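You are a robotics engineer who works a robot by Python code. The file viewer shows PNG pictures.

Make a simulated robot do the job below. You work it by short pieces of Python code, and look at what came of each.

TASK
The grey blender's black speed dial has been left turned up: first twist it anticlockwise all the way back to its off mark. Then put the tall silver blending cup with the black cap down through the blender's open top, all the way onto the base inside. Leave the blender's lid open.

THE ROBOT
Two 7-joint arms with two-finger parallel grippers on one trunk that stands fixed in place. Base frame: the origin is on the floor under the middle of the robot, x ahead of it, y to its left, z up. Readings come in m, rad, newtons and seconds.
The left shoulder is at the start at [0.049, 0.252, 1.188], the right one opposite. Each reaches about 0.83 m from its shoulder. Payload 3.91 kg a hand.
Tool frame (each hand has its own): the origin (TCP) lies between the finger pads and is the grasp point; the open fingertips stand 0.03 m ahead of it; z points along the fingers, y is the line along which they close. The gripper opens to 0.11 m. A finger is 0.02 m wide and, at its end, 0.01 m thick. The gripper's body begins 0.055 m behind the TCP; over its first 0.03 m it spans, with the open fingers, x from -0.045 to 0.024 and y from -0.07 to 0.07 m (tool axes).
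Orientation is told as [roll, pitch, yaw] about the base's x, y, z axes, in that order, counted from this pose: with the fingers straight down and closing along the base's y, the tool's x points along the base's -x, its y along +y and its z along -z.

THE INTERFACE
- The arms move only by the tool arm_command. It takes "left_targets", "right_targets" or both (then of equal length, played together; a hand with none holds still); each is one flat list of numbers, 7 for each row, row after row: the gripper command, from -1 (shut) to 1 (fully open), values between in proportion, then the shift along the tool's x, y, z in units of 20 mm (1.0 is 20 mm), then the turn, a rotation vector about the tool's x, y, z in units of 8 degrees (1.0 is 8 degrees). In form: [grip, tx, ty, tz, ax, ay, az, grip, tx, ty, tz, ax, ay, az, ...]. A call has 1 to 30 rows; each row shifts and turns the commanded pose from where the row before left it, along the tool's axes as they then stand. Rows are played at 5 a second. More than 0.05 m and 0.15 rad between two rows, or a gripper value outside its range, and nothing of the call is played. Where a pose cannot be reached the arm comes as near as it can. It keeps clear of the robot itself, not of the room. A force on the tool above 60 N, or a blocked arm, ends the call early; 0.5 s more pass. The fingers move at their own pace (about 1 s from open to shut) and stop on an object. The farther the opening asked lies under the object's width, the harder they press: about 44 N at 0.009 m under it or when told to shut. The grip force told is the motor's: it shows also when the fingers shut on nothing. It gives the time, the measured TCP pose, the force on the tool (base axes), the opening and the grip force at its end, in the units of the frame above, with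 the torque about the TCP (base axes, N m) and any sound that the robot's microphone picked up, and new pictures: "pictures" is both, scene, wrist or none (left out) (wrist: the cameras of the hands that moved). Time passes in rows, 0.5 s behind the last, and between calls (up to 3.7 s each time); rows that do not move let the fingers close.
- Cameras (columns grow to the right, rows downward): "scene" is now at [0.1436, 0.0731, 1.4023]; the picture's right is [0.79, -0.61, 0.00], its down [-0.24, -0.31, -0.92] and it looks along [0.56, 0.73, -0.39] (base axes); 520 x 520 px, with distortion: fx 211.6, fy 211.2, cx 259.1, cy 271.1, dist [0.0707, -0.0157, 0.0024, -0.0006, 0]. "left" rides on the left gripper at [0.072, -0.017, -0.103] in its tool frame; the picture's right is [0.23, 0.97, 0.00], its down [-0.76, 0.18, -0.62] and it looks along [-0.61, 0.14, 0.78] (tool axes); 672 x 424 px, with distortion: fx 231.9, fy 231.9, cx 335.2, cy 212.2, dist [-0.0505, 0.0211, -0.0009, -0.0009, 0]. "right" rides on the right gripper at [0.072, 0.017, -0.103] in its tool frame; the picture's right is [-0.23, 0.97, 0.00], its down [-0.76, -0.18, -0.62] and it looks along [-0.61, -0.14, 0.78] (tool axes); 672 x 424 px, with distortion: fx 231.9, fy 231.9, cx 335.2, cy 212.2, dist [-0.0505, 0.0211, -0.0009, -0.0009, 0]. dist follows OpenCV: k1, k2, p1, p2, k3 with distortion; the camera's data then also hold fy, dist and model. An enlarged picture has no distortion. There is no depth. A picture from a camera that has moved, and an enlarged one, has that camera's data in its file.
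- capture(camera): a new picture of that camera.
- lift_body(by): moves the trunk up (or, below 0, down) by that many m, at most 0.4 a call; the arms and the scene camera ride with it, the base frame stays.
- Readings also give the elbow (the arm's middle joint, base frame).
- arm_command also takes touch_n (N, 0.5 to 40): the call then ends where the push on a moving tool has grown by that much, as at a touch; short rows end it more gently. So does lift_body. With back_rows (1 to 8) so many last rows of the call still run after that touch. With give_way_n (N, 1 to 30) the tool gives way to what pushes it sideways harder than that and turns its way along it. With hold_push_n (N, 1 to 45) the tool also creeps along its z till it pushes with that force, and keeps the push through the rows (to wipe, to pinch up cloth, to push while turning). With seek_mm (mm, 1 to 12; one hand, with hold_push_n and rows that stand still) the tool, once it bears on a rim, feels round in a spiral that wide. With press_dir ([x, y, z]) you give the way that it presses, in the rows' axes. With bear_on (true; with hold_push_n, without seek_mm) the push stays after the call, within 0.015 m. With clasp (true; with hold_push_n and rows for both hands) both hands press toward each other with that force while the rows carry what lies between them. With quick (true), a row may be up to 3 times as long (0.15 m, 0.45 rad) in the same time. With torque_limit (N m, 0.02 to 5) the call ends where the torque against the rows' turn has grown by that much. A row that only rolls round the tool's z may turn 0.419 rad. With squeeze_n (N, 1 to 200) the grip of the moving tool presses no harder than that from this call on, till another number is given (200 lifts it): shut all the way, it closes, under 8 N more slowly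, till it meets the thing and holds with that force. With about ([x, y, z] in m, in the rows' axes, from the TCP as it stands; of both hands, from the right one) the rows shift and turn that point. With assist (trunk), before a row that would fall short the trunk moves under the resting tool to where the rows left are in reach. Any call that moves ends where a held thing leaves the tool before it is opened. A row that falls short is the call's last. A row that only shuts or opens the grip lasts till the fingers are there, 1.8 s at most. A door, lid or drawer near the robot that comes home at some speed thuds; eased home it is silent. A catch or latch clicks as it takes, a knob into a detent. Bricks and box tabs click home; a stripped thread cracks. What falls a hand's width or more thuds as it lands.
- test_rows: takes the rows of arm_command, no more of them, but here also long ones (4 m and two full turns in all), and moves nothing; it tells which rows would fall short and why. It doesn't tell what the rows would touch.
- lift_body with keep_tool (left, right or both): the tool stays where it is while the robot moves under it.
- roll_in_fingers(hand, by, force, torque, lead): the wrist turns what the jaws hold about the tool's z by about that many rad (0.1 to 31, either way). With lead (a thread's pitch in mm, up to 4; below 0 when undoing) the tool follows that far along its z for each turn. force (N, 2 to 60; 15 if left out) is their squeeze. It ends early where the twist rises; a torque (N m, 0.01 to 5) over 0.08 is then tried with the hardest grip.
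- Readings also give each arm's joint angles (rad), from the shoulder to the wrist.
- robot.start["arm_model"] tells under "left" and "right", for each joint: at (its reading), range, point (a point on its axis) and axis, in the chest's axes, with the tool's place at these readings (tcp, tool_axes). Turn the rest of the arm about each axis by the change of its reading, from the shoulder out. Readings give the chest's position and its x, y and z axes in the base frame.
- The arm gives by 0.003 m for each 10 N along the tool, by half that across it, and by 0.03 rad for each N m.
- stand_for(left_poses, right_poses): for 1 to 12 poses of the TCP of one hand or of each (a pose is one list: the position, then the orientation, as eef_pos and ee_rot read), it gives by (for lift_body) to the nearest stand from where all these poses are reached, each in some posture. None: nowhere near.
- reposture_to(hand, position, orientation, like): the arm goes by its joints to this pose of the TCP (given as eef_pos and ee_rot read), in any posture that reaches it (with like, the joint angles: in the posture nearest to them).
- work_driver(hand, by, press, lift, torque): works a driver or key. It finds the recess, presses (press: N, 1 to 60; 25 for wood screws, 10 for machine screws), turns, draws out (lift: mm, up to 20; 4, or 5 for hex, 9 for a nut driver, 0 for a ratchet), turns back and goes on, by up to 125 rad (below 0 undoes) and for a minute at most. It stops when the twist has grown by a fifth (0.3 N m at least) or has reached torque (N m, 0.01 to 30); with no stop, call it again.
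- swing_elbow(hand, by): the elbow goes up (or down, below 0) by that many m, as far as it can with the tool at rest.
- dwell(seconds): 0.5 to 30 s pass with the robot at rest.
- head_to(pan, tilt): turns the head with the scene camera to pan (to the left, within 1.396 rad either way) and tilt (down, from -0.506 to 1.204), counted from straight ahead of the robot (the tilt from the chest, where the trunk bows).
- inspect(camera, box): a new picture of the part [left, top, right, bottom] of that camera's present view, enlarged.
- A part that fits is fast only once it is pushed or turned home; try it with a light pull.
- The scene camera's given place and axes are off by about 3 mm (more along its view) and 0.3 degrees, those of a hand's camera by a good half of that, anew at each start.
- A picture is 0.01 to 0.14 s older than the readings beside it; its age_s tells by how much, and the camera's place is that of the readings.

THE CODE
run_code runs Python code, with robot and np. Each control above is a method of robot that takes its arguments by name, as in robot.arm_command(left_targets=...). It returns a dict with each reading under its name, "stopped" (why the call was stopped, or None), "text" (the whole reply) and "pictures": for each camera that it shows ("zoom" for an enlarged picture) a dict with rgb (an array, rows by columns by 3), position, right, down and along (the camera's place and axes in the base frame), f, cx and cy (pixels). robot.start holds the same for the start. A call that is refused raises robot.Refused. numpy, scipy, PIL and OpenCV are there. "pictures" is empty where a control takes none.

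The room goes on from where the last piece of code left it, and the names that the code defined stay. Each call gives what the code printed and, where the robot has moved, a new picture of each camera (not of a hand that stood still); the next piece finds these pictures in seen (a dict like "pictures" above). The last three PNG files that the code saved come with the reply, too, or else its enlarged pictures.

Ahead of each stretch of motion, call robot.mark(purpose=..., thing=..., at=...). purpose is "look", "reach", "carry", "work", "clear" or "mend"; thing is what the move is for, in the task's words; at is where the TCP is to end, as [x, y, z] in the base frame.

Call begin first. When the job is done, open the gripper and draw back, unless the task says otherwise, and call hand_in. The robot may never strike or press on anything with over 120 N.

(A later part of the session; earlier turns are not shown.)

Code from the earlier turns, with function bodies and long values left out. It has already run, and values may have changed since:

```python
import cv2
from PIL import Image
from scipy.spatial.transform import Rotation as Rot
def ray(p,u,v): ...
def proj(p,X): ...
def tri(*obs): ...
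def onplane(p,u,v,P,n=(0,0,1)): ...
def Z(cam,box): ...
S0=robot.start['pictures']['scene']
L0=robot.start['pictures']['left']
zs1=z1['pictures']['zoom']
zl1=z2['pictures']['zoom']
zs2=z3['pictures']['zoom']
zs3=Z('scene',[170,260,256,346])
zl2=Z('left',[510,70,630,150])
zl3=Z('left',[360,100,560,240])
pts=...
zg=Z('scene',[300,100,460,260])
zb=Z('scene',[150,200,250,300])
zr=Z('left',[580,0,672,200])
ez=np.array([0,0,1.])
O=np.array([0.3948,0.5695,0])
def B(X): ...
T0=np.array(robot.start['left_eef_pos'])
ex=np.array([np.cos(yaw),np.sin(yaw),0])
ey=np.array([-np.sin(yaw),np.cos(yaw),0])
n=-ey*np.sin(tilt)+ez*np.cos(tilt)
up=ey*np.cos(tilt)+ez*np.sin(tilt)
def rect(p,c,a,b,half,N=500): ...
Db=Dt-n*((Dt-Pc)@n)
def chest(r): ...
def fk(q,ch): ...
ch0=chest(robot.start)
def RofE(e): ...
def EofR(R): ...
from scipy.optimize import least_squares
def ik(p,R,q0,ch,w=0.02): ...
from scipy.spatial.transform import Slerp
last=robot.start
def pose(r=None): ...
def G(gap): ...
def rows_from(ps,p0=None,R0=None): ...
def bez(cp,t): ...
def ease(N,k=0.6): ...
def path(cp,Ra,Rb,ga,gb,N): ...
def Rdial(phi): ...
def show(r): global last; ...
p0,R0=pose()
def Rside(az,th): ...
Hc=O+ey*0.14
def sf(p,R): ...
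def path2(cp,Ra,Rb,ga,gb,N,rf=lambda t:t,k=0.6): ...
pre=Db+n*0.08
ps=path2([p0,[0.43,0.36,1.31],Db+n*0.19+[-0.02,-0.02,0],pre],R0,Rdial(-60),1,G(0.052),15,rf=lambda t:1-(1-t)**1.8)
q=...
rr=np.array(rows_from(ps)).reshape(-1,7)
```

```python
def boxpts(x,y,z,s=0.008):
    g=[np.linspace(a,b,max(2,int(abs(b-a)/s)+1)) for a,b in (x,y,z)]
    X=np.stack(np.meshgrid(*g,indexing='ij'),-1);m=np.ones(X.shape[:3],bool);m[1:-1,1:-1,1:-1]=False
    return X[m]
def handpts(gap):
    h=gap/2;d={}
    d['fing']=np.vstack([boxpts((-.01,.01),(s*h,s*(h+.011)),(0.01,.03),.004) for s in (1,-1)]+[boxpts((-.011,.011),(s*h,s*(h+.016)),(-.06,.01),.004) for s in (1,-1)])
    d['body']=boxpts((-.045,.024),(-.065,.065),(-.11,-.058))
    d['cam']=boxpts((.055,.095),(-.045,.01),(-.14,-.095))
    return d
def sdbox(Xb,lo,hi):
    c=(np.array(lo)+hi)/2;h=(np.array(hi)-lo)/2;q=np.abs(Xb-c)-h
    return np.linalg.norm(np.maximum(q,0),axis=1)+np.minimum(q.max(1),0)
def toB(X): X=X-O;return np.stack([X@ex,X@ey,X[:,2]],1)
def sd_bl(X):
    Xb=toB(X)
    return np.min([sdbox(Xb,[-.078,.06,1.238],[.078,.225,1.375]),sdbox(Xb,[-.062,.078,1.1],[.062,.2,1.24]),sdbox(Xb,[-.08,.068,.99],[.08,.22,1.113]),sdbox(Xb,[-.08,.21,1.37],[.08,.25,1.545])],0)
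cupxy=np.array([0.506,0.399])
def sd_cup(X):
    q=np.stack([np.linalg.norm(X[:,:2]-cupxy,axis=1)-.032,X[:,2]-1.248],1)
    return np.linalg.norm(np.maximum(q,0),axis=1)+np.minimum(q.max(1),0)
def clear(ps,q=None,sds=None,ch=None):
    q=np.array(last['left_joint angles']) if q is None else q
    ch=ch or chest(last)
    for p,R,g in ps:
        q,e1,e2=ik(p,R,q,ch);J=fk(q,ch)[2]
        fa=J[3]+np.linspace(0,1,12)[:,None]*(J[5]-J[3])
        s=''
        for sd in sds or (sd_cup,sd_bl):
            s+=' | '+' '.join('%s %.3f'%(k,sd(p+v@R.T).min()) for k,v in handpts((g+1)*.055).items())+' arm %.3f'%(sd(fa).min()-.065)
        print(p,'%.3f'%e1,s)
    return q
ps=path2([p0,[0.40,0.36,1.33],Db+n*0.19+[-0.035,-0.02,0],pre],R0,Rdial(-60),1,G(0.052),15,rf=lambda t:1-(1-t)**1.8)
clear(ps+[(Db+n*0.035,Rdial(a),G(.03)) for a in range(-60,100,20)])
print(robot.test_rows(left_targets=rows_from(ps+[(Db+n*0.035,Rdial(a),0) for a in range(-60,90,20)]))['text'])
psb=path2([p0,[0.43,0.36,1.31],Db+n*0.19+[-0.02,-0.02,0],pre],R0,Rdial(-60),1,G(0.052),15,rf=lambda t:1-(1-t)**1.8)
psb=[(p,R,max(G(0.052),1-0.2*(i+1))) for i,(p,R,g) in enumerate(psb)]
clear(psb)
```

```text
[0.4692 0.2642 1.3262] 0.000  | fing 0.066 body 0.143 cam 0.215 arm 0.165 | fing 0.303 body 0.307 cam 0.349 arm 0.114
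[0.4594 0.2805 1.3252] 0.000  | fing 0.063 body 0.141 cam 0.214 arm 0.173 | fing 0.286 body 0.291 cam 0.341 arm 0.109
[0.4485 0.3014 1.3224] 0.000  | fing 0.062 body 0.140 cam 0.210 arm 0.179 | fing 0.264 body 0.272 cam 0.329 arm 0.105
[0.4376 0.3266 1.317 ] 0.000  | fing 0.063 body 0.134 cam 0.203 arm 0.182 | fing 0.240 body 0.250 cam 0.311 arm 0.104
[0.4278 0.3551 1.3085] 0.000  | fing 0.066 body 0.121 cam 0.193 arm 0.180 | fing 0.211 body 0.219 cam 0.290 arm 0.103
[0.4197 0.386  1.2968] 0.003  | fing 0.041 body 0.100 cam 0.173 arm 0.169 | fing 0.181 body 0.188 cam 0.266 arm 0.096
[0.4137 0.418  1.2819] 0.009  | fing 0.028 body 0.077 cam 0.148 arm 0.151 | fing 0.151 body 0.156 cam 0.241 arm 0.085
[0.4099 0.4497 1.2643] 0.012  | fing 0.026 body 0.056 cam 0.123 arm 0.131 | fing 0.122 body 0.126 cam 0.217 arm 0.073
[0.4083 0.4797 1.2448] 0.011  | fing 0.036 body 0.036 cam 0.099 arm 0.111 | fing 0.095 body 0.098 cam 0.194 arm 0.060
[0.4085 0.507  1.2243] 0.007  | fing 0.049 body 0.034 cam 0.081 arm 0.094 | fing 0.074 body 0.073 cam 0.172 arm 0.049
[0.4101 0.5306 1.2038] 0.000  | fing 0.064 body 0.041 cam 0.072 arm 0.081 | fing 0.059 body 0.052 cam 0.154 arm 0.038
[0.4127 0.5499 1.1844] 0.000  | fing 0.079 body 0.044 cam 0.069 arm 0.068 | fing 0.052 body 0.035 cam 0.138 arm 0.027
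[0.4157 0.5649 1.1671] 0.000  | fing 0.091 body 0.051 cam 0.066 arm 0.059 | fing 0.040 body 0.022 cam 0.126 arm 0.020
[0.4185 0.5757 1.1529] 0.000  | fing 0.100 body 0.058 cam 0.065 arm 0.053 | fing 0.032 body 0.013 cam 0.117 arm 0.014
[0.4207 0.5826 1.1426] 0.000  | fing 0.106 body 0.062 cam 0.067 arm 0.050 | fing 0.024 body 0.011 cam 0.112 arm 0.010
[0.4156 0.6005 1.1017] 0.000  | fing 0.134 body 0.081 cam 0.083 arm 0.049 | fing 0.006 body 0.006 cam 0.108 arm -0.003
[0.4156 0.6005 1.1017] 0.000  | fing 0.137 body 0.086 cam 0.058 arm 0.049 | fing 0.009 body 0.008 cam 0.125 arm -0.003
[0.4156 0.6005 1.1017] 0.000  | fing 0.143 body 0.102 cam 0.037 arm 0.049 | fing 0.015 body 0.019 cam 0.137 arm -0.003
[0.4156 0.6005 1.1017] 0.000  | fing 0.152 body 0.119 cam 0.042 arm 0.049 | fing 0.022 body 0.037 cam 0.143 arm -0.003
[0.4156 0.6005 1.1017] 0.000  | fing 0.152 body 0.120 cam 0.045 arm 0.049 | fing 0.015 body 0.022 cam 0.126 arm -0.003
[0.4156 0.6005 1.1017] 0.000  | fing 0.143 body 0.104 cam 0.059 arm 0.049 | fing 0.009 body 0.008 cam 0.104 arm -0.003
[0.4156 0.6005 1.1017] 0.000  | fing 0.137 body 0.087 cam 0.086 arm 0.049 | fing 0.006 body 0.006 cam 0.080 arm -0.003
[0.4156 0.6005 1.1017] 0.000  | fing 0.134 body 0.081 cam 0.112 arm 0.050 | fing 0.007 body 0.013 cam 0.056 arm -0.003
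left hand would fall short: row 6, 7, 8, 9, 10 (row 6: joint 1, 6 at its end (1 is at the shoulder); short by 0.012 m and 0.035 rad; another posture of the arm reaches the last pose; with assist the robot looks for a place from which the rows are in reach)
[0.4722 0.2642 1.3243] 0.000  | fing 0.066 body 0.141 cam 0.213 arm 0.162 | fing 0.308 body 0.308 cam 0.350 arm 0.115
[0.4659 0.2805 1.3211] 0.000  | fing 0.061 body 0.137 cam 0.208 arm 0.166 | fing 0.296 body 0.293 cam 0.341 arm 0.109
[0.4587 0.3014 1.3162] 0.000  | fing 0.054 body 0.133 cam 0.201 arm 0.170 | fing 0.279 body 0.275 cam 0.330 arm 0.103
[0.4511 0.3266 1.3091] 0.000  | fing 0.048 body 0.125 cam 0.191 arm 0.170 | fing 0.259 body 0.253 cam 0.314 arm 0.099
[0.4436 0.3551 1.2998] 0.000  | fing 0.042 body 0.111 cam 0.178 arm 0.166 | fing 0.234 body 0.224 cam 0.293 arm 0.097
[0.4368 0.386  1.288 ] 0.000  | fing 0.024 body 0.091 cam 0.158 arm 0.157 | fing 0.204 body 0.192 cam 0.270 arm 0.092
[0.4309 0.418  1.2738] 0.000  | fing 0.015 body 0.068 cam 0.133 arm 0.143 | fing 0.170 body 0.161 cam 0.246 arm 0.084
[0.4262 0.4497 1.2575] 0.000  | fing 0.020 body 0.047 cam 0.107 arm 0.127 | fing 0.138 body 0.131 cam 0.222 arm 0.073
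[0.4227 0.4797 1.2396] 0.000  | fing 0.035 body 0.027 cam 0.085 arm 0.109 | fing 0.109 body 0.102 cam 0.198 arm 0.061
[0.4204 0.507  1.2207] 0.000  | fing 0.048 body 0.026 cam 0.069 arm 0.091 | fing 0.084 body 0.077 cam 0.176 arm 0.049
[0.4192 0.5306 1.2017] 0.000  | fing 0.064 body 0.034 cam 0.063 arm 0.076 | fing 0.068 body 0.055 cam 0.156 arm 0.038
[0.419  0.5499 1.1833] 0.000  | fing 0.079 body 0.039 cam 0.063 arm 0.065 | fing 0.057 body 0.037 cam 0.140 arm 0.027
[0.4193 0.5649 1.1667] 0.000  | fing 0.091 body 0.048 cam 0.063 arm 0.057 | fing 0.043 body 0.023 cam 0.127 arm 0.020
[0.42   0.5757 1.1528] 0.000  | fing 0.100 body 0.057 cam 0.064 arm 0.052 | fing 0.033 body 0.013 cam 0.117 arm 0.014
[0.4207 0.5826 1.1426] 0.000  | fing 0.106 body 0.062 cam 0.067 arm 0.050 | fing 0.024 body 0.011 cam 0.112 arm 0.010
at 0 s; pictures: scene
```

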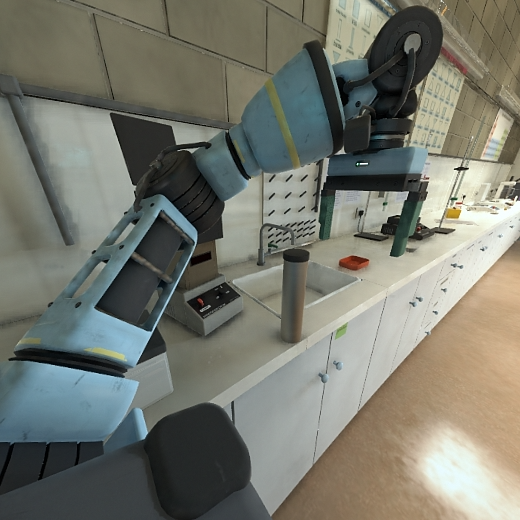

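```python
sh=np.array([0.048,0.2515,1.1883])
q=np.array([1,0.5,0,0.035,0,0,0]);J=fk(q,ch0)[2];print('straight',np.linalg.norm(J[5]-J[1]))
for q4 in (0.2,0.4,0.6):
    q[3]=q4;J=fk(q,ch0)[2];print(q4,np.linalg.norm(J[5]-J[1]))
for az,el in [(0,0),(135,0),(170,-10),(90,0),(90,45),(90,-45),(55,45)]:
    R=Rside(az,-el)
    print(az,el,[(d,sf(sh+R[:,2]*d,R)) for d in (0.80,0.81,0.82,0.83,0.84,0.86,0.88,0.90,0.93)])
# forearm outline from the scene picture
J=fk(robot.start['left_joint angles'],ch0)[2]
a=J[4];b=(J[5]-J[4]);b/=np.linalg.norm(b)
for uv in [(262,162),(340,100),(355,97),(390,78),(400,42),(440,2),(337,283),(405,248),(418,222),(447,205),(480,208),(519,203)]:
    o,d=ray(zs2,*uv);nn=np.cross(b,d);r=abs((o-a)@nn)/np.linalg.norm(nn);t=np.linalg.lstsq(np.c_[b,-d],o-a,rcond=None)[0][0]
    print(uv,'from wrist %.3f r %.3f'%(np.linalg.norm(J[5]-a)-t,r))
for uv in [(270,78),(303,47),(318,41),(300,167),(335,153),(343,143)]:
    o,d=ray(S0,*uv);nn=np.cross(b,d);r=abs((o-a)@nn)/np.linalg.norm(nn);t=np.linalg.lstsq(np.c_[b,-d],o-a,rcond=None)[0][0]
    print(uv,'from wrist %.3f r %.3f'%(np.linalg.norm(J[5]-a)-t,r))
bb=onplane(S0,173,392,0.99);print('box corner',bb,onplane(S0,166,344,bb,[0,1,0]))
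```

```text
straight 0.6409721039239502
0.2 0.6428196973636264
0.4 0.6392069897088754
0.6 0.6292177189605856
code11:8: UserWarning: Gimbal lock detected. Setting third angle to zero since it is not possible to uniquely determine all angles.
  print(az,el,[(d,sf(sh+R[:,2]*d,R)) for d in (0.80,0.81,0.82,0.83,0.84,0.86,0.88,0.90,0.93)])
0 0 [(0.8, -0.1), (0.81, -0.1), (0.82, None), (0.83, None), (0.84, None), (0.86, None), (0.88, None), (0.9, None), (0.93, None)]
135 0 [(0.8, 0.0), (0.81, None), (0.82, None), (0.83, None), (0.84, None), (0.86, None), (0.88, None), (0.9, None), (0.93, None)]
170 -10 [(0.8, 0.0), (0.81, None), (0.82, None), (0.83, None), (0.84, None), (0.86, None), (0.88, None), (0.9, None), (0.93, None)]
90 0 [(0.8, 0.0), (0.81, None), (0.82, None), (0.83, None), (0.84, None), (0.86, None), (0.88, None), (0.9, None), (0.93, None)]
90 45 [(0.8, 0.0), (0.81, None), (0.82, None), (0.83, None), (0.84, None), (0.86, None), (0.88, None), (0.9, None), (0.93, None)]
90 -45 [(0.8, -0.2), (0.81, -0.2), (0.82, -0.2), (0.83, -0.2), (0.84, -0.3), (0.86, -0.3), (0.88, -0.4), (0.9, -0.4), (0.93, -0.4)]
55 45 [(0.8, 0.0), (0.81, None), (0.82, None), (0.83, None), (0.84, None), (0.86, None), (0.88, None), (0.9, None), (0.93, None)]
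(262, 162) from wrist 0.264 r 0.037
(340, 100) from wrist 0.207 r 0.043
(355, 97) from wrist 0.199 r 0.040
(390, 78) from wrist 0.178 r 0.040
(400, 42) from wrist 0.166 r 0.051
(440, 2) from wrist 0.141 r 0.056
(337, 283) from wrist 0.259 r 0.040
(405, 248) from wrist 0.210 r 0.040
(418, 222) from wrist 0.197 r 0.030
(447, 205) from wrist 0.177 r 0.029
(480, 208) from wrist 0.161 r 0.039
(519, 203) from wrist 0.139 r 0.046
(270, 78) from wrist 0.125 r 0.061
(303, 47) from wrist 0.081 r 0.067
(318, 41) from wrist 0.064 r 0.064
(300, 167) from wrist 0.124 r 0.048
(335, 153) from wrist 0.074 r 0.053
(343, 143) from wrist 0.061 r 0.046
box corner [0.1983 0.4367 0.99  ] [0.2024 0.4367 1.1134]
at 0 s; pictures: scene
```

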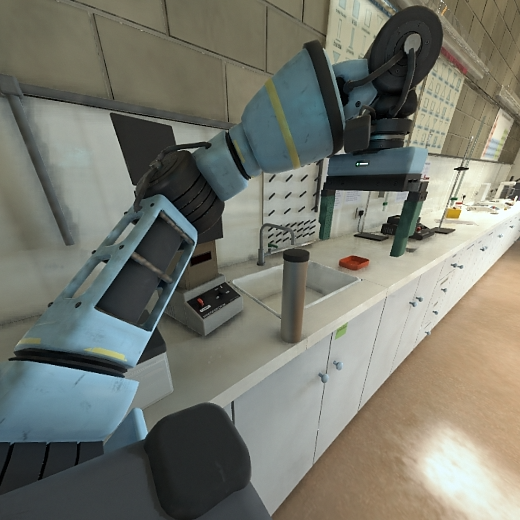

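```python
robot.mark(purpose='reach',thing="blender's black speed dial",at=[float(x) for x in Db+n*0.035])
show(robot.lift_body(by=0.067,keep_tool='both'))
```

```text
time_s: 1.8
left_eef_pos: [0.4771, 0.2524, 1.3255]
left_ee_rot: [0.0, 0.002, 0.0]
left_wrist_force: [-0.2, -0.1, 0.5]
left_wrist_torque: [-0.02, -0.01, 0.02]
left_finger_gap: 0.1099
left_gripper_force: 0.1
left_joint angles: [2.327, 0.63, -1.798, 1.344, -1.11, 1.836, -2.424]
left_elbow: [0.2384, 0.4277, 1.4221]
right_eef_pos: [0.371, -0.2508, 1.3226]
right_ee_rot: [-0.001, 0.001, 0.001]
right_wrist_force: [-0.8, -0.2, -0.6]
right_wrist_torque: [0.0, 0.0, -0.03]
right_finger_gap: 0.1101
right_gripper_force: 0.0
right_joint angles: [-0.248, 2.487, 0.735, 1.796, 2.412, -1.513, 0.716]
right_elbow: [0.1237, -0.4346, 1.5069]
trunk travel left (down, up): [-0.514, 0.001]
chest position: [-0.0149, -0.0002, 1.2614]
chest axes: [[0.992, 0.0, -0.1261], [0.0, 1.0, 0.0], [0.1261, 0.0, 0.992]]
head pan, tilt: [0.909, 0.405]
at 2 s; pictures: scene
```

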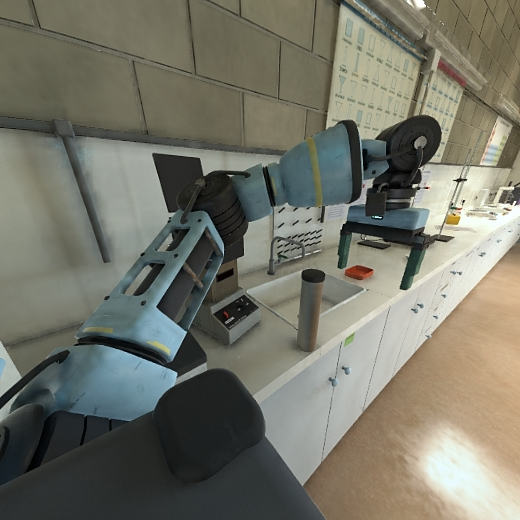

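```python
S1=seen['scene'];print(S1['position'])
ch1=chest(last)
za=Z('scene',[140,140,240,240]);zc=Z('scene',[190,230,290,350]);zd=Z('scene',[265,262,360,357])
p0,R0=pose()
ps=path2([p0,[0.40,0.36,1.33],Db+n*0.19+[-0.03,-0.025,0],pre],R0,Rdial(-60),1,G(0.052),15,rf=lambda t:1-(1-t)**1.5)
q=np.array(last['left_joint angles'])
for p,R,g in ps+[(Db+n*0.035,Rdial(-60),0)]:
    q,e1,e2=ik(p,R,q,ch1);print(p,q,round(e1,4),fk(q,ch1)[2][3])
clear(ps+[(Db+n*0.035,Rdial(-60),0)])
print(robot.test_rows(left_targets=rows_from(ps+[(Db+n*0.035,Rdial(a),0) for a in range(-60,90,20)]))['text'])
```

```text
[0.0676 0.073  1.4785]
[0.4694 0.2636 1.3256] [ 2.3479  0.6635 -1.8091  1.3875 -1.1184  1.8469 -2.3812] 0.0 [0.2322 0.4338 1.423 ]
[0.4596 0.2799 1.3248] [ 2.3712  0.705  -1.8271  1.4371 -1.1349  1.8617 -2.3294] 0.0 [0.2224 0.4454 1.4229]
[0.4489 0.3008 1.3221] [ 2.3961  0.7554 -1.8504  1.4908 -1.1598  1.8802 -2.2738] 0.0 [0.2109 0.459  1.4212]
[0.4383 0.3258 1.3167] [ 2.4195  0.8123 -1.8784  1.5432 -1.1948  1.9009 -2.2206] 0.0 [0.1983 0.4737 1.4171]
[0.4288 0.354  1.3083] [ 2.4383  0.8734 -1.9106  1.5895 -1.2416  1.9212 -2.1747] 0.0 [0.1854 0.4887 1.4105]
[0.421  0.3846 1.2966] [ 2.4504  0.9359 -1.946   1.6261 -1.3001  1.9378 -2.1391] 0.0 [0.1729 0.5032 1.4012]
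[0.4154 0.4162 1.2818] [ 2.4542  0.9967 -1.9833  1.6499 -1.3684  1.9472 -2.1153] 0.0 [0.1614 0.5163 1.3901]
[0.4119 0.4476 1.2642] [ 2.4493  1.0523 -2.0212  1.6594 -1.4423  1.9461 -2.1022] 0.0 [0.1515 0.5275 1.3781]
[0.4105 0.4775 1.2448] [ 2.4357  1.0995 -2.0578  1.6545 -1.5157  1.9329 -2.0973] 0.0 [0.1436 0.5363 1.3661]
[0.4107 0.5048 1.2243] [ 2.4145  1.1361 -2.0916  1.6372 -1.5824  1.9078 -2.0974] 0.0 [0.1382 0.5427 1.3553]
[0.4121 0.5286 1.2038] [ 2.3874  1.1618 -2.1211  1.6109 -1.6376  1.8732 -2.0998] 0.0 [0.1351 0.547  1.346 ]
[0.4143 0.5484 1.1844] [ 2.3571  1.1774 -2.1455  1.5798 -1.6792  1.8334 -2.1034] 0.0 [0.1341 0.5495 1.3385]
[0.4167 0.5639 1.1671] [ 2.3266  1.1853 -2.1644  1.5485 -1.7076  1.7932 -2.108 ] 0.0 [0.1346 0.5508 1.3326]
[0.419  0.5752 1.1529] [ 2.2996  1.1884 -2.1779  1.5212 -1.7249  1.7571 -2.114 ] 0.0 [0.1358 0.5514 1.3281]
[0.4207 0.5826 1.1426] [ 2.2792  1.1894 -2.1863  1.501  -1.7339  1.7293 -2.1215] 0.0 [0.137  0.5516 1.325 ]
[0.4156 0.6005 1.1017] [ 2.2167  1.2218 -2.2167  1.4904 -1.7651  1.6352 -2.1285] 0.0 [0.1323 0.5564 1.3109]
[0.4694 0.2636 1.3256] 0.000  | fing 0.065 body 0.142 cam 0.214 arm 0.193 | fing 0.304 body 0.307 cam 0.349 arm 0.127
[0.4596 0.2799 1.3248] 0.000  | fing 0.062 body 0.140 cam 0.213 arm 0.195 | fing 0.286 body 0.291 cam 0.339 arm 0.121
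[0.4489 0.3008 1.3221] 0.000  | fing 0.060 body 0.138 cam 0.209 arm 0.195 | fing 0.265 body 0.271 cam 0.326 arm 0.115
[0.4383 0.3258 1.3167] 0.000  | fing 0.061 body 0.133 cam 0.202 arm 0.193 | fing 0.240 body 0.248 cam 0.308 arm 0.109
[0.4288 0.354  1.3083] 0.000  | fing 0.064 body 0.121 cam 0.192 arm 0.187 | fing 0.213 body 0.221 cam 0.286 arm 0.104
[0.421  0.3846 1.2966] 0.000  | fing 0.043 body 0.102 cam 0.175 arm 0.175 | fing 0.183 body 0.189 cam 0.262 arm 0.097
[0.4154 0.4162 1.2818] 0.000  | fing 0.029 body 0.078 cam 0.151 arm 0.159 | fing 0.154 body 0.158 cam 0.238 arm 0.088
[0.4119 0.4476 1.2642] 0.000  | fing 0.025 body 0.057 cam 0.126 arm 0.140 | fing 0.124 body 0.128 cam 0.214 arm 0.076
[0.4105 0.4775 1.2448] 0.000  | fing 0.034 body 0.037 cam 0.102 arm 0.119 | fing 0.097 body 0.100 cam 0.192 arm 0.063
[0.4107 0.5048 1.2243] 0.000  | fing 0.047 body 0.032 cam 0.084 arm 0.099 | fing 0.076 body 0.075 cam 0.171 arm 0.051
[0.4121 0.5286 1.2038] 0.000  | fing 0.062 body 0.040 cam 0.073 arm 0.082 | fing 0.061 body 0.054 cam 0.153 arm 0.040
[0.4143 0.5484 1.1844] 0.000  | fing 0.077 body 0.043 cam 0.069 arm 0.068 | fing 0.054 body 0.036 cam 0.138 arm 0.031
[0.4167 0.5639 1.1671] 0.000  | fing 0.090 body 0.050 cam 0.066 arm 0.059 | fing 0.041 body 0.023 cam 0.126 arm 0.024
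[0.419  0.5752 1.1529] 0.000  | fing 0.100 body 0.057 cam 0.065 arm 0.053 | fing 0.032 body 0.013 cam 0.117 arm 0.018
[0.4207 0.5826 1.1426] 0.000  | fing 0.106 body 0.062 cam 0.067 arm 0.050 | fing 0.024 body 0.011 cam 0.112 arm 0.014
[0.4156 0.6005 1.1017] 0.000  | fing 0.124 body 0.081 cam 0.083 arm 0.049 | fing -0.004 body 0.006 cam 0.108 arm 0.002
every row is in reach
at 2 s; pictures: scene, 229_zoom.png, 230_zoom.png, 231_zoom.png
```

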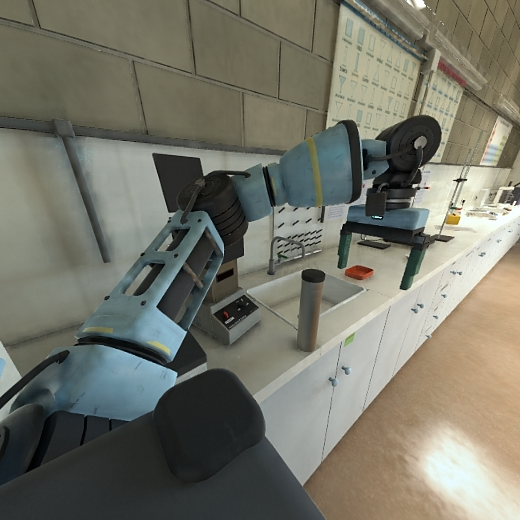

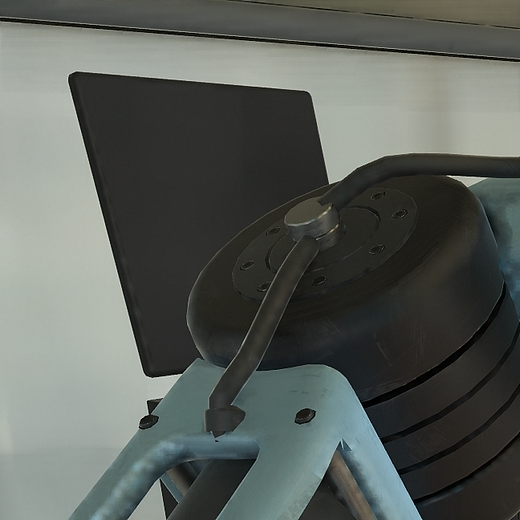

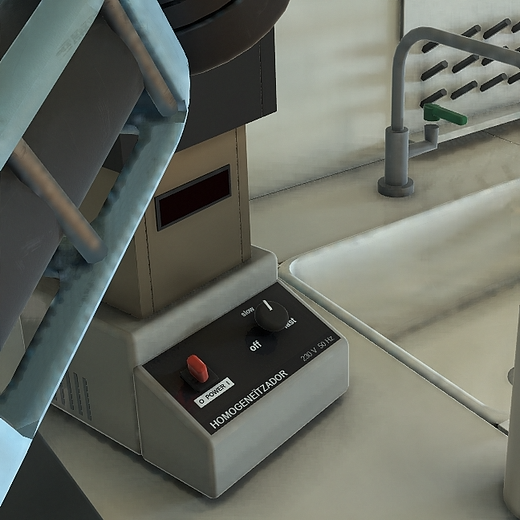

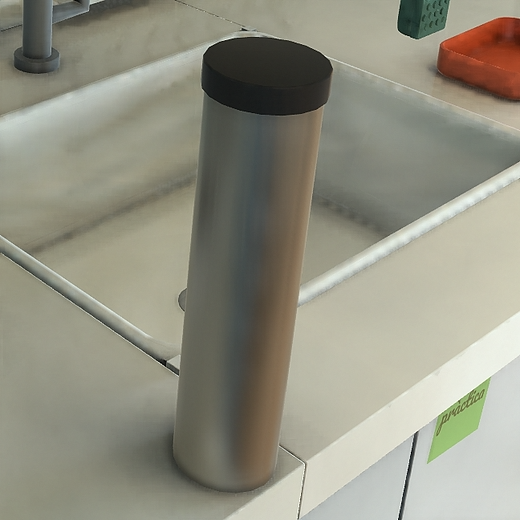

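```python
for k,o in {'lidTL':((zs2,57,63),(za,71,72)),'lidTR':((zs2,210,92),(za,309,92)),'boxBL':((zs2,110,260),(za,147,401)),'boxFRB':((zb,376,194),(zc,277,112)),'panelBR':((zs3,425,217),(zc,341,337)),'panelBL':((zs3,199.5,356.5),(zc,211,435)),'cap':((zs1,422.5,96),(zd,267,62)),'joint':((zs1,453,343),(zd,306,463))}.items():
    X,e=tri(*o);print(k,X,B(X),e)
pre=Db+n*0.10
ps=path2([p0,[0.40,0.36,1.33],Db+n*0.20+[-0.03,-0.02,0],pre],R0,Rdial(-60),1,G(0.048),15,rf=lambda t:1-(1-t)**1.5)
show(robot.arm_command(left_targets=rows_from(ps)))
```

```text
lidTL [0.2538 0.7895 1.5422] [-0.0757  0.2501  1.5422] [0.0003, 0.0003]
lidTR [0.4078 0.833  1.5431] [0.0843 0.25   1.5431] [0.0001, 0.0001]
boxBL [0.2599 0.7705 1.3709] [-0.075   0.2301  1.3709] [0.0005, 0.0005]
boxFRB [0.4533 0.6534 1.2389] [0.0791 0.0648 1.2389] [0.0, 0.0]
panelBR [0.4726 0.5957 1.0508] [0.082  0.004  1.0508] [0.0002, 0.0002]
panelBL [0.322  0.5533 1.05  ] [-0.0745  0.0042  1.05  ] [0.0001, 0.0001]
cap [0.5199 0.4086 1.2396] [ 0.0766 -0.1889  1.2396] [0.0001, 0.0001]
joint [0.5486 0.3719 0.9898] [ 0.0942 -0.232   0.9898] [0.0001, 0.0001]
time_s: 5.4
left_eef_pos: [0.4232, 0.5749, 1.1614]
left_ee_rot: [0.374, -0.215, 0.756]
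left_wrist_force: [0.1, 0.3, -0.5]
left_wrist_torque: [-0.03, -0.01, 0.0]
left_finger_gap: 0.0472
left_gripper_force: 0.1
left_joint angles: [2.353, 1.154, -2.253, 1.501, -1.693, 1.735, -2.115]
left_elbow: [0.137, 0.5467, 1.3389]
right_eef_pos: [0.3701, -0.2512, 1.3242]
right_ee_rot: [0.001, -0.001, 0.0]
right_wrist_force: [-0.5, -0.6, -0.1]
right_wrist_torque: [-0.02, -0.01, 0.03]
right_finger_gap: 0.1101
right_gripper_force: 0.0
right_joint angles: [-0.248, 2.485, 0.735, 1.798, 2.412, -1.513, 0.716]
right_elbow: [0.1254, -0.4379, 1.5097]
left joints allow a turn about the tool's z of: [0.873, -5.061]
trunk travel left (down, up): [-0.514, 0.001]
chest position: [-0.0166, 0.0009, 1.2628]
chest axes: [[0.9925, 0.0, -0.1225], [0.0, 1.0, 0.0], [0.1225, 0.0, 0.9925]]
head pan, tilt: [0.909, 0.405]
at 5 s; pictures: scene, left
```

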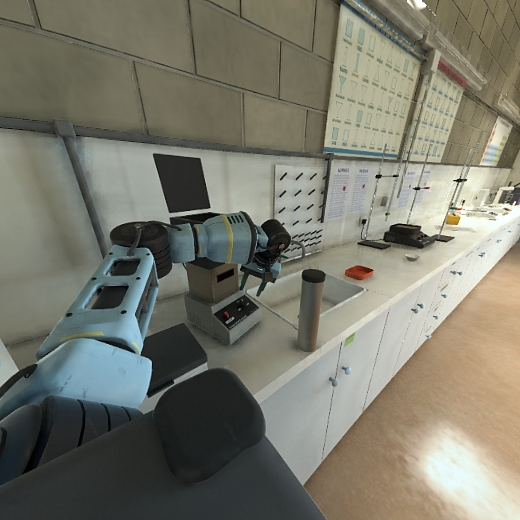

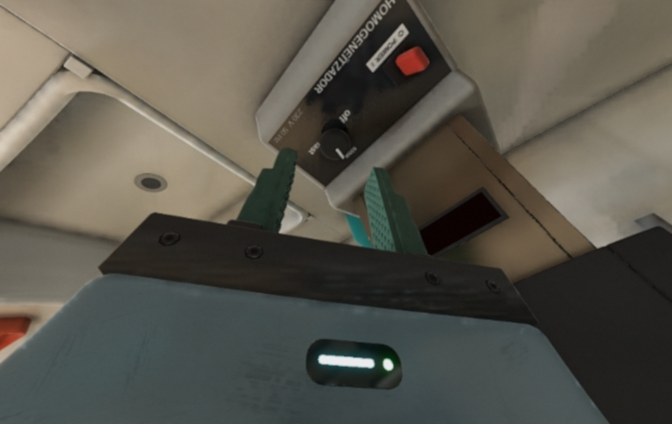

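```python
L2=seen['left'];S2=seen['scene']
ze=Z('left',[245,80,435,200]);zf=Z('left',[340,0,672,300]);zh=Z('scene',[160,195,300,335])
```

```text
at 5 s; pictures: 236_zoom.png, 237_zoom.png, 238_zoom.png
```

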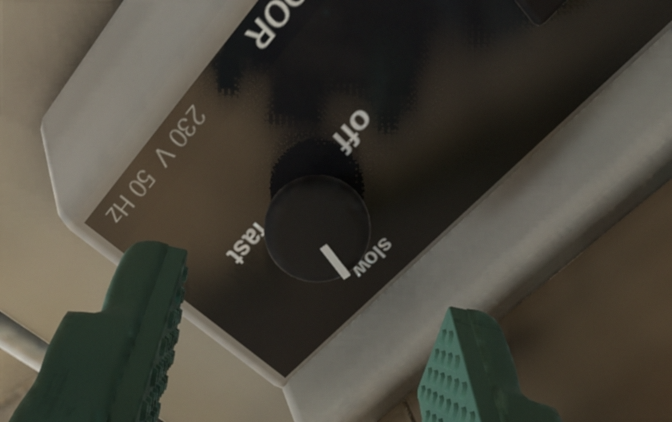

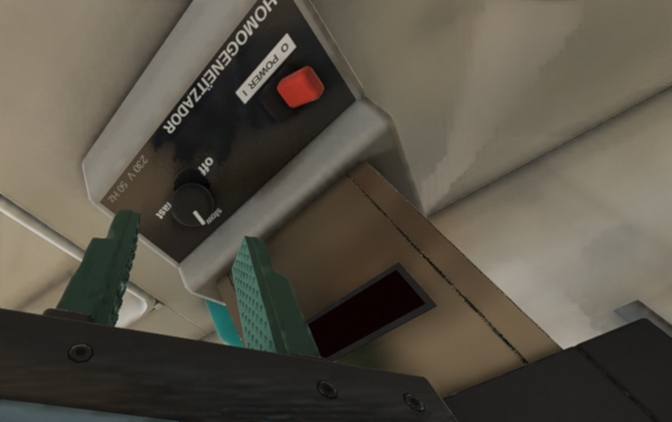

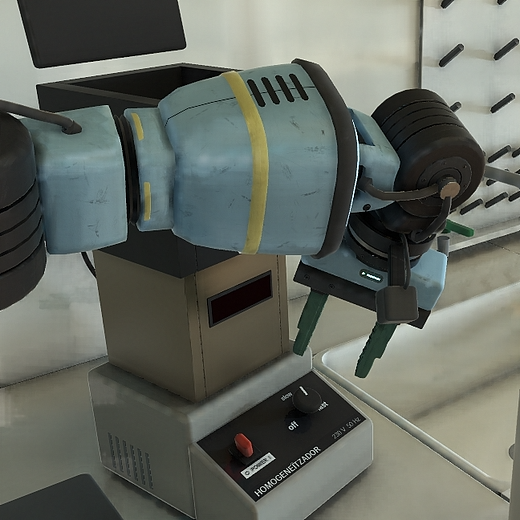

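```python
for p in (S0,S1,S2,zs1,zs2,zs3,zg,zb,za,zc,zd,zh):p['cam']='s'
for p in (L0,L2,zl1,zl2,zl3,zr,ze,zf):p['cam']='l'
obs={k:list(v) for k,v in pts.items()}
obs['panelBR']+=[(zc,341,337),(ze,85,223),(zh,367,418)]
obs['panelTR']+=[(ze,285,378),(zc,278,280)]
obs['panelBL']+=[(zc,211,435),(zh,254,501)]
obs['panelTL']+=[(zf,356,98),(zc,143,367)]
obs['off']+=[(ze,351,132),(zc,256,346)]
obs['ptr_in']+=[(ze,324.5,246.5)]
obs['ptr_out']+=[(ze,346,277)]
obs['dialtop']+=[(ze,318,228.5),(zc,273,315)]
obs['labelBL']+=[(zf,286,34)]
obs['labelTR']+=[(zf,245,104)]
obs['captop']+=[(zd,267,62)]
obs['counterjoint']+=[(zd,306,463)]
obs['boxFLB']=[(zf,647,319),(zh,182,278)]
obs['colFL']=[(zf,366,162),(zh,194,404),(zb,189,466)]
obs['winBL']=[(zf,398,263),(zh,210,328),(zb,207,347)]
obs['winTL']=[(zf,437,306),(zh,206,298),(zb,203,302)]
def corr(p,e):
    A=np.column_stack([p['right'],p['down'],p['along']]);q=dict(p)
    q['position']=p['position']+A@e[:3];A=A@Rot.from_rotvec(e[3:]).as_matrix()
    q['right'],q['down'],q['along']=A.T;return q
pt,Rt=pose()
known=[(pt+Rt@[0,0.0236+.003,0.03],zh,299,354),(pt+Rt@[0,-0.0236-.003,0.03],zh,360,376),(T0+[0,0.058,-.03],zg,88,451),(T0+[0,-0.058,-.03],zg,321,508)]
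def bundle():
    ks=list(obs);X0=np.array([tri(*obs[k])[0] for k in ks])
    def f(x):
        E={'s':x[:6],'l':x[6:12]};X=x[12:].reshape(-1,3)
        r=[x[:6]/[.003,.003,.005,.005,.005,.005],x[6:12]/[.0017,.0017,.0025,.003,.003,.003]]
        for Xi,p,u,v,s in [(X[i],*o,.0008) for i,k in enumerate(ks) for o in obs[k]]+[(*o,.002) for o in known]:
            o,d=ray(corr(p,E[p['cam']]),u,v);r.append(np.cross(Xi-o,d)/s)
        return np.concatenate(r)
    s=least_squares(f,np.r_[np.zeros(12),X0.ravel()],loss='soft_l1')
    print('rms',np.sqrt(np.mean(s.fun**2)),s.x[:12])
    return {'s':s.x[:6],'l':s.x[6:12]},dict(zip(ks,s.x[12:].reshape(-1,3)))
E,PP=bundle()
for k in PP:print(k,PP[k],B(PP[k]))
C=np.array([PP[k] for k in ['panelBR','panelTR','panelBL','panelTL','off','fast']])
u,s,vt=np.linalg.svd(C-C.mean(0));n2=vt[2]*np.sign(vt[2][2]);print(n2,s,np.degrees(np.arccos(n2[2])),np.degrees(np.arctan2(n2[1],n2[0])))
for k in ['ptr_in','ptr_out','dialtop']:print(k,(PP[k]-C.mean(0))@n2,Rt.T@(PP[k]-pt))
print('hand only',tri((ze,318,228.5),(zl2,409,240)))
for uv in [(187,250),(450,307)]:
    print([Rt.T@(onplane(c,*uv,pt+Rt@[0,0,.03],Rt[:,2])-pt) for c in (ze,corr(ze,E['l']))])
zhc=corr(zh,E['s'])
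for uv in [(36,85),(187,63),(64,86),(180,68)]:print(B(onplane(zhc,*uv,1.371)))
```

```text
rms 0.5098860627352931 [-0.0039 -0.0002  0.0076 -0.0031 -0.0004 -0.0006 -0.0002  0.0044 -0.0006 -0.0005  0.0032  0.0008]
panelBR [0.4724 0.6017 1.0467] [0.0834 0.0099 1.0467]
panelTR [0.4539 0.6673 1.0777] [0.0835 0.078  1.0777]
panelBL [0.3226 0.5612 1.0449] [-0.0718  0.0117  1.0449]
panelTL [0.3045 0.6259 1.076 ] [-0.0715  0.0789  1.076 ]
off [0.3972 0.6162 1.0609] [0.015  0.0443 1.0609]
fast [0.4379 0.6276 1.0613] [0.0572 0.0442 1.0613]
ptr_in [0.4178 0.6255 1.0819] [0.0374 0.0476 1.0819]
ptr_out [0.4172 0.6327 1.0875] [0.0387 0.0547 1.0875]
dialtop [0.4168 0.6199 1.0804] [0.0349 0.0425 1.0804]
captop [0.5145 0.4118 1.2383] [ 0.0723 -0.1844  1.2383]
counterjoint [0.5516 0.3807 0.9829] [ 0.0994 -0.2244  0.9829]
labelBL [0.3268 0.5836 1.0508] [-0.0616  0.0321  1.0508]
labelTR [0.36   0.5985 1.0573] [-0.0256  0.0373  1.0573]
colFR [0.434  0.6767 1.1047] [0.0669 0.0925 1.1047]
boxFLB [0.3042 0.6222 1.2328] [-0.0728  0.0754  1.2328]
colFL [0.3152 0.6471 1.1017] [-0.0554  0.0963  1.1017]
winBL [0.3375 0.6507 1.1676] [-0.033   0.0937  1.1676]
winTL [0.3374 0.6508 1.1954] [-0.0331  0.0938  1.1954]
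[ 0.1011 -0.4043  0.909 ] [0.1618 0.0745 0.0006] 24.63017216306567 -75.96078939186049
ptr_in 0.01719017595602601 [-0.0131  0.0069  0.0932]
ptr_out 0.019321872946752718 [-0.0187  0.0139  0.091 ]
dialtop 0.017947775224553132 [-0.0083  0.0036  0.0925]
hand only (array([0.4147, 0.6169, 1.0777]), [0.0003, 0.0003])
[array([ 0.0118, -0.0251,  0.03  ]), array([ 0.0073, -0.0244,  0.03  ])]
[array([0.0117, 0.0233, 0.03  ]), array([0.0073, 0.0253, 0.03  ])]
[-0.0877  0.2114  1.371 ]
[0.0685 0.209  1.371 ]
[-0.0773  0.1893  1.371 ]
[0.0429 0.1898 1.371 ]
at 5 s; pictures: none, as the robot has not moved
```

```python
zt=Z('left',[255,130,415,231])
for uv in [(187,250),(135,241),(450,307),(420,388),(480,310)]:
    print(uv,Rt.T@(onplane(ze,*uv,pt+Rt@[0,0,.03],Rt[:,2])-pt))
def overlay(p,Xs,name,gam=0.7):
    im=(255*(p['rgb']/255.)**gam).astype(np.uint8).copy()
    for X in Xs:
        uv=proj(p,X)
        if len(uv)>1: cv2.polylines(im,[np.round(uv*16).astype(np.int32)],True,(255,0,0),1,cv2.LINE_AA,4)
        else: cv2.drawMarker(im,tuple(int(round(a)) for a in uv[0]),(255,255,0),cv2.MARKER_CROSS,8,1)
    Image.fromarray(im).save(name)
def pads(p,R,gap): return [p+np.array([[.01,s*gap/2,.03],[-.01,s*gap/2,.03],[-.01,s*gap/2,-.04],[.01,s*gap/2,-.04]])@R.T for s in (1,-1)]
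overlay(zt,pads(pt,Rt,.0472),'o1.png');overlay(zg,pads(T0,RofE(robot.start['left_ee_rot']),.11),'o2.png')
zi=Z('scene',[215,255,285,325]);zi['cam']='s'
overlay(zi,pads(pt,Rt,.0472),'o3.png')
```

```text
(187, 250) [ 0.0118 -0.0251  0.03  ]
(135, 241) [ 0.0114 -0.0341  0.03  ]
(450, 307) [0.0117 0.0233 0.03  ]
(420, 388) [-0.0064  0.0233  0.03  ]
(480, 310) [0.0124 0.0289 0.03  ]
at 5 s; pictures: o1.png, o2.png, o3.png
```

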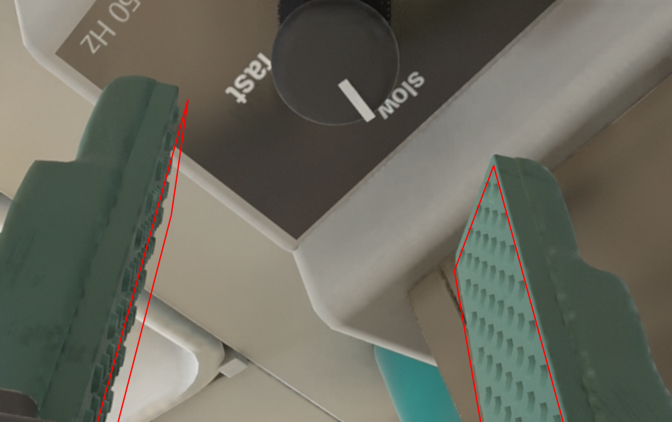

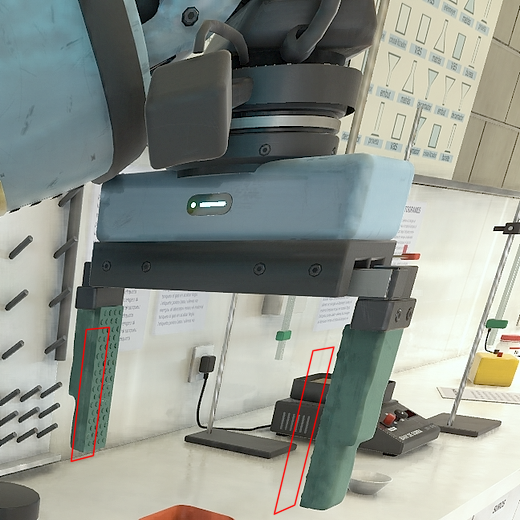

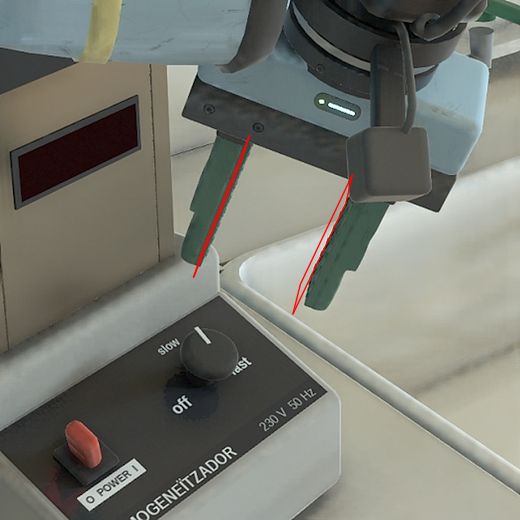

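```python
known=[(pt+Rt@[0,0.0236+.004,0.03],zh,299,354,.002),(pt+Rt@[0,-0.0236-.004,0.03],zh,360,376,.002),(T0+[0,0.059,-.03],zg,88,451,.002),(T0+[0,-0.059,-.03],zg,321,508,.002),
(pt+Rt@[.0095,-.0243,.03],ze,187,250,.0005),(pt+Rt@[.0095,.0243,.03],ze,450,307,.0005),(pt+Rt@[-.0095,.0243,.03],ze,420,388,.0005)]
def bundle():
    ks=list(obs);X0=np.array([tri(*obs[k])[0] for k in ks])
    key=lambda p:(p['cam'],)+tuple(np.round(p['position'],4))
    shots=sorted({key(o[0]) for k in ks for o in obs[k]}-{key(ze)});ns=len(shots)
    def f(x):
        E={'s':x[:6],'l':x[6:12]};N=x[12:12+6*ns].reshape(-1,6);X=x[12+6*ns:].reshape(-1,3);ND=dict(zip(shots,N))
        r=[x[:6]/[.003,.003,.005,.005,.005,.005],x[6:12]/[.0017,.0017,.0025,.003,.003,.003],(N/[.0008,.0008,.0008,.0015,.0015,.0015]).ravel()]
        cc={}
        for Xi,p,u,v,s in [(X[i],*o,.0007) for i,k in enumerate(ks) for o in obs[k]]+known:
            if id(p) not in cc:cc[id(p)]=corr(p,E[p['cam']]+ND.get(key(p),0))
            o,d=ray(cc[id(p)],u,v);r.append(np.cross(Xi-o,d)/s)
        r.append([(X[0,2]-X[2,2])/.0005,(X[1,2]-X[3,2])/.0005])
        return np.concatenate(r)
    s=least_squares(f,np.r_[np.zeros(12+6*ns),X0.ravel()],loss='soft_l1',max_nfev=15)
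    print('rms',np.sqrt(np.mean(s.fun**2)),s.x[:12])
    return {'s':s.x[:6],'l':s.x[6:12]},dict(zip(ks,s.x[12+6*ns:].reshape(-1,3)))
E,PP=bundle()
for k in PP:print(k,PP[k],B(PP[k]))
C=np.array([PP[k] for k in ['panelBR','panelTR','panelBL','panelTL','off','fast']])
u,s,vt=np.linalg.svd(C-C.mean(0));n2=vt[2]*np.sign(vt[2][2]);print(n2,s,np.degrees(np.arccos(n2[2])),np.degrees(np.arctan2(n2[1],n2[0])))
for k in ['ptr_in','ptr_out','dialtop']:print(k,(PP[k]-C.mean(0))@n2,Rt.T@(PP[k]-pt))
```

```text
rms 0.5041321438750701 [-0.0034 -0.0007  0.009  -0.0064 -0.0014 -0.0017  0.      0.0024 -0.0002 -0.0008  0.0015  0.0012]
panelBR [0.4719 0.6016 1.0446] [0.0829 0.0099 1.0446]
panelTR [0.4535 0.6679 1.075 ] [0.0833 0.0787 1.075 ]
panelBL [0.3218 0.5597 1.0445] [-0.0729  0.0104  1.0445]
panelTL [0.3039 0.625  1.0748] [-0.0723  0.0782  1.0748]
off [0.3965 0.6156 1.0594] [0.0142 0.0439 1.0594]
fast [0.4371 0.627  1.0597] [0.0564 0.0438 1.0597]
ptr_in [0.4171 0.6248 1.0804] [0.0365 0.0471 1.0804]
ptr_out [0.4164 0.632  1.086 ] [0.0378 0.0542 1.086 ]
dialtop [0.4161 0.6193 1.0788] [0.034  0.0421 1.0788]
captop [0.513  0.4111 1.2374] [ 0.0706 -0.1846  1.2374]
counterjoint [0.5501 0.3798 0.9827] [ 0.0978 -0.2248  0.9827]
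labelBL [0.3262 0.5828 1.0495] [-0.0624  0.0315  1.0495]
labelTR [0.3593 0.5977 1.0561] [-0.0265  0.0368  1.0561]
colFR [0.4333 0.6764 1.1028] [0.0662 0.0923 1.1028]
boxFLB [0.304  0.6211 1.2311] [-0.0733  0.0744  1.2311]
colFL [0.3148 0.646  1.1002] [-0.0561  0.0954  1.1002]
winBL [0.337  0.6495 1.1661] [-0.0338  0.0927  1.1661]
winTL [0.3369 0.6496 1.1938] [-0.0339  0.0928  1.1938]
[ 0.1097 -0.3913  0.9137] [0.1623 0.0748 0.0003] 23.976585558646985 -74.33972737532255
ptr_in 0.01771038926203664 [-0.0118  0.0065  0.0944]
ptr_out 0.019941539383565965 [-0.0173  0.0134  0.0922]
dialtop 0.01826278368556501 [-0.0071  0.0031  0.0938]
at 5 s; pictures: none, as the robot has not moved
```

```python
yaw=np.radians(15.7);tilt=np.radians(24)
ex=np.array([np.cos(yaw),np.sin(yaw),0]);ey=np.array([-np.sin(yaw),np.cos(yaw),0])
n=-ey*np.sin(tilt)+ez*np.cos(tilt);up=ey*np.cos(tilt)+ez*np.sin(tilt)
O=np.array([0.3969,0.5807,0]);Dt=PP['dialtop'].copy();cupxy=PP['captop'][:2].copy()
def sd_bl(X):
    Xb=toB(X)
    return np.min([sdbox(Xb,[-.079,.063,1.231],[.079,.222,1.366]),sdbox(Xb,[-.062,.081,1.09],[.062,.204,1.24]),sdbox(Xb,[-.08,.069,.98],[.08,.22,1.102]),sdbox(Xb,[-.08,.21,1.36],[.08,.25,1.54])],0)
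p0,R0=pose()
ps=path2([p0,Dt+n*0.06,Dt+n*0.05,Dt+n*0.017],R0,Rdial(-55),G(.038),G(0.038),8,rf=lambda t:2*t)
clear(ps)
show(robot.arm_command(left_targets=rows_from(ps),touch_n=6))
zj=Z('left',[255,150,415,251])
pt3,Rt3=pose();print(Rt3.T@(Dt-pt3))
def circ(c,r,a,b): t=np.linspace(0,2*np.pi,40)[:,None];return c+r*(np.cos(t)*a+np.sin(t)*b)
overlay(corr(zj,E['l']),pads(pt3,Rt3,last['left_finger_gap'])+[circ(Dt,.014,ex,up)],'o1.png')
zk=Z('scene',[205,265,285,345])
overlay(corr(zk,E['s']),[circ(Dt,.014,ex,up)],'o2.png')
```

```text
[0.4231 0.5794 1.1554] 0.000  | fing 0.101 body 0.052 cam 0.063 arm 0.051 | fing 0.049 body 0.024 cam 0.128 arm 0.031
[0.4228 0.5853 1.147 ] 0.000  | fing 0.106 body 0.057 cam 0.065 arm 0.049 | fing 0.043 body 0.018 cam 0.124 arm 0.027
[0.4224 0.5913 1.1379] 0.000  | fing 0.112 body 0.062 cam 0.067 arm 0.049 | fing 0.033 body 0.014 cam 0.120 arm 0.023
[0.4217 0.5968 1.1287] 0.000  | fing 0.117 body 0.068 cam 0.069 arm 0.048 | fing 0.023 body 0.013 cam 0.117 arm 0.019
[0.4209 0.6016 1.1193] 0.000  | fing 0.122 body 0.072 cam 0.073 arm 0.048 | fing 0.016 body 0.012 cam 0.115 arm 0.016
[0.4198 0.6059 1.1097] 0.000  | fing 0.127 body 0.077 cam 0.077 arm 0.049 | fing 0.011 body 0.011 cam 0.114 arm 0.013
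[0.4187 0.6098 1.1008] 0.000  | fing 0.131 body 0.081 cam 0.080 arm 0.050 | fing 0.007 body 0.010 cam 0.114 arm 0.011
[0.4179 0.6126 1.0943] 0.000  | fing 0.133 body 0.083 cam 0.083 arm 0.052 | fing 0.004 body 0.007 cam 0.114 arm 0.009
time_s: 8.9
left_eef_pos: [0.4174, 0.611, 1.0936]
left_ee_rot: [0.35, -0.234, 0.848]
left_wrist_force: [-0.7, -0.1, 1.2]
left_wrist_torque: [-0.01, -0.01, 0.01]
left_finger_gap: 0.0381
left_gripper_force: 0.0
left_joint angles: [2.15, 1.225, -2.162, 1.443, -1.778, 1.618, -2.077]
left_elbow: [0.13, 0.5569, 1.3073]
right_eef_pos: [0.37, -0.2512, 1.3242]
right_ee_rot: [0.001, -0.001, 0.0]
right_wrist_force: [0.4, -1.0, -0.2]
right_wrist_torque: [0.01, -0.03, -0.02]
right_finger_gap: 0.1101
right_gripper_force: 0.1
right_joint angles: [-0.246, 2.485, 0.735, 1.798, 2.412, -1.513, 0.716]
right_elbow: [0.1254, -0.4379, 1.5097]
left joints allow a turn about the tool's z of: [0.873, -5.061]
trunk travel left (down, up): [-0.514, 0.001]
chest position: [-0.0164, 0.0008, 1.2627]
chest axes: [[0.9923, 0.0, -0.1235], [0.0, 1.0, 0.0], [0.1235, 0.0, 0.9923]]
head pan, tilt: [0.909, 0.405]
[-0.0018  0.0007  0.0169]
at 9 s; pictures: scene, left, o1.png, o2.png
```

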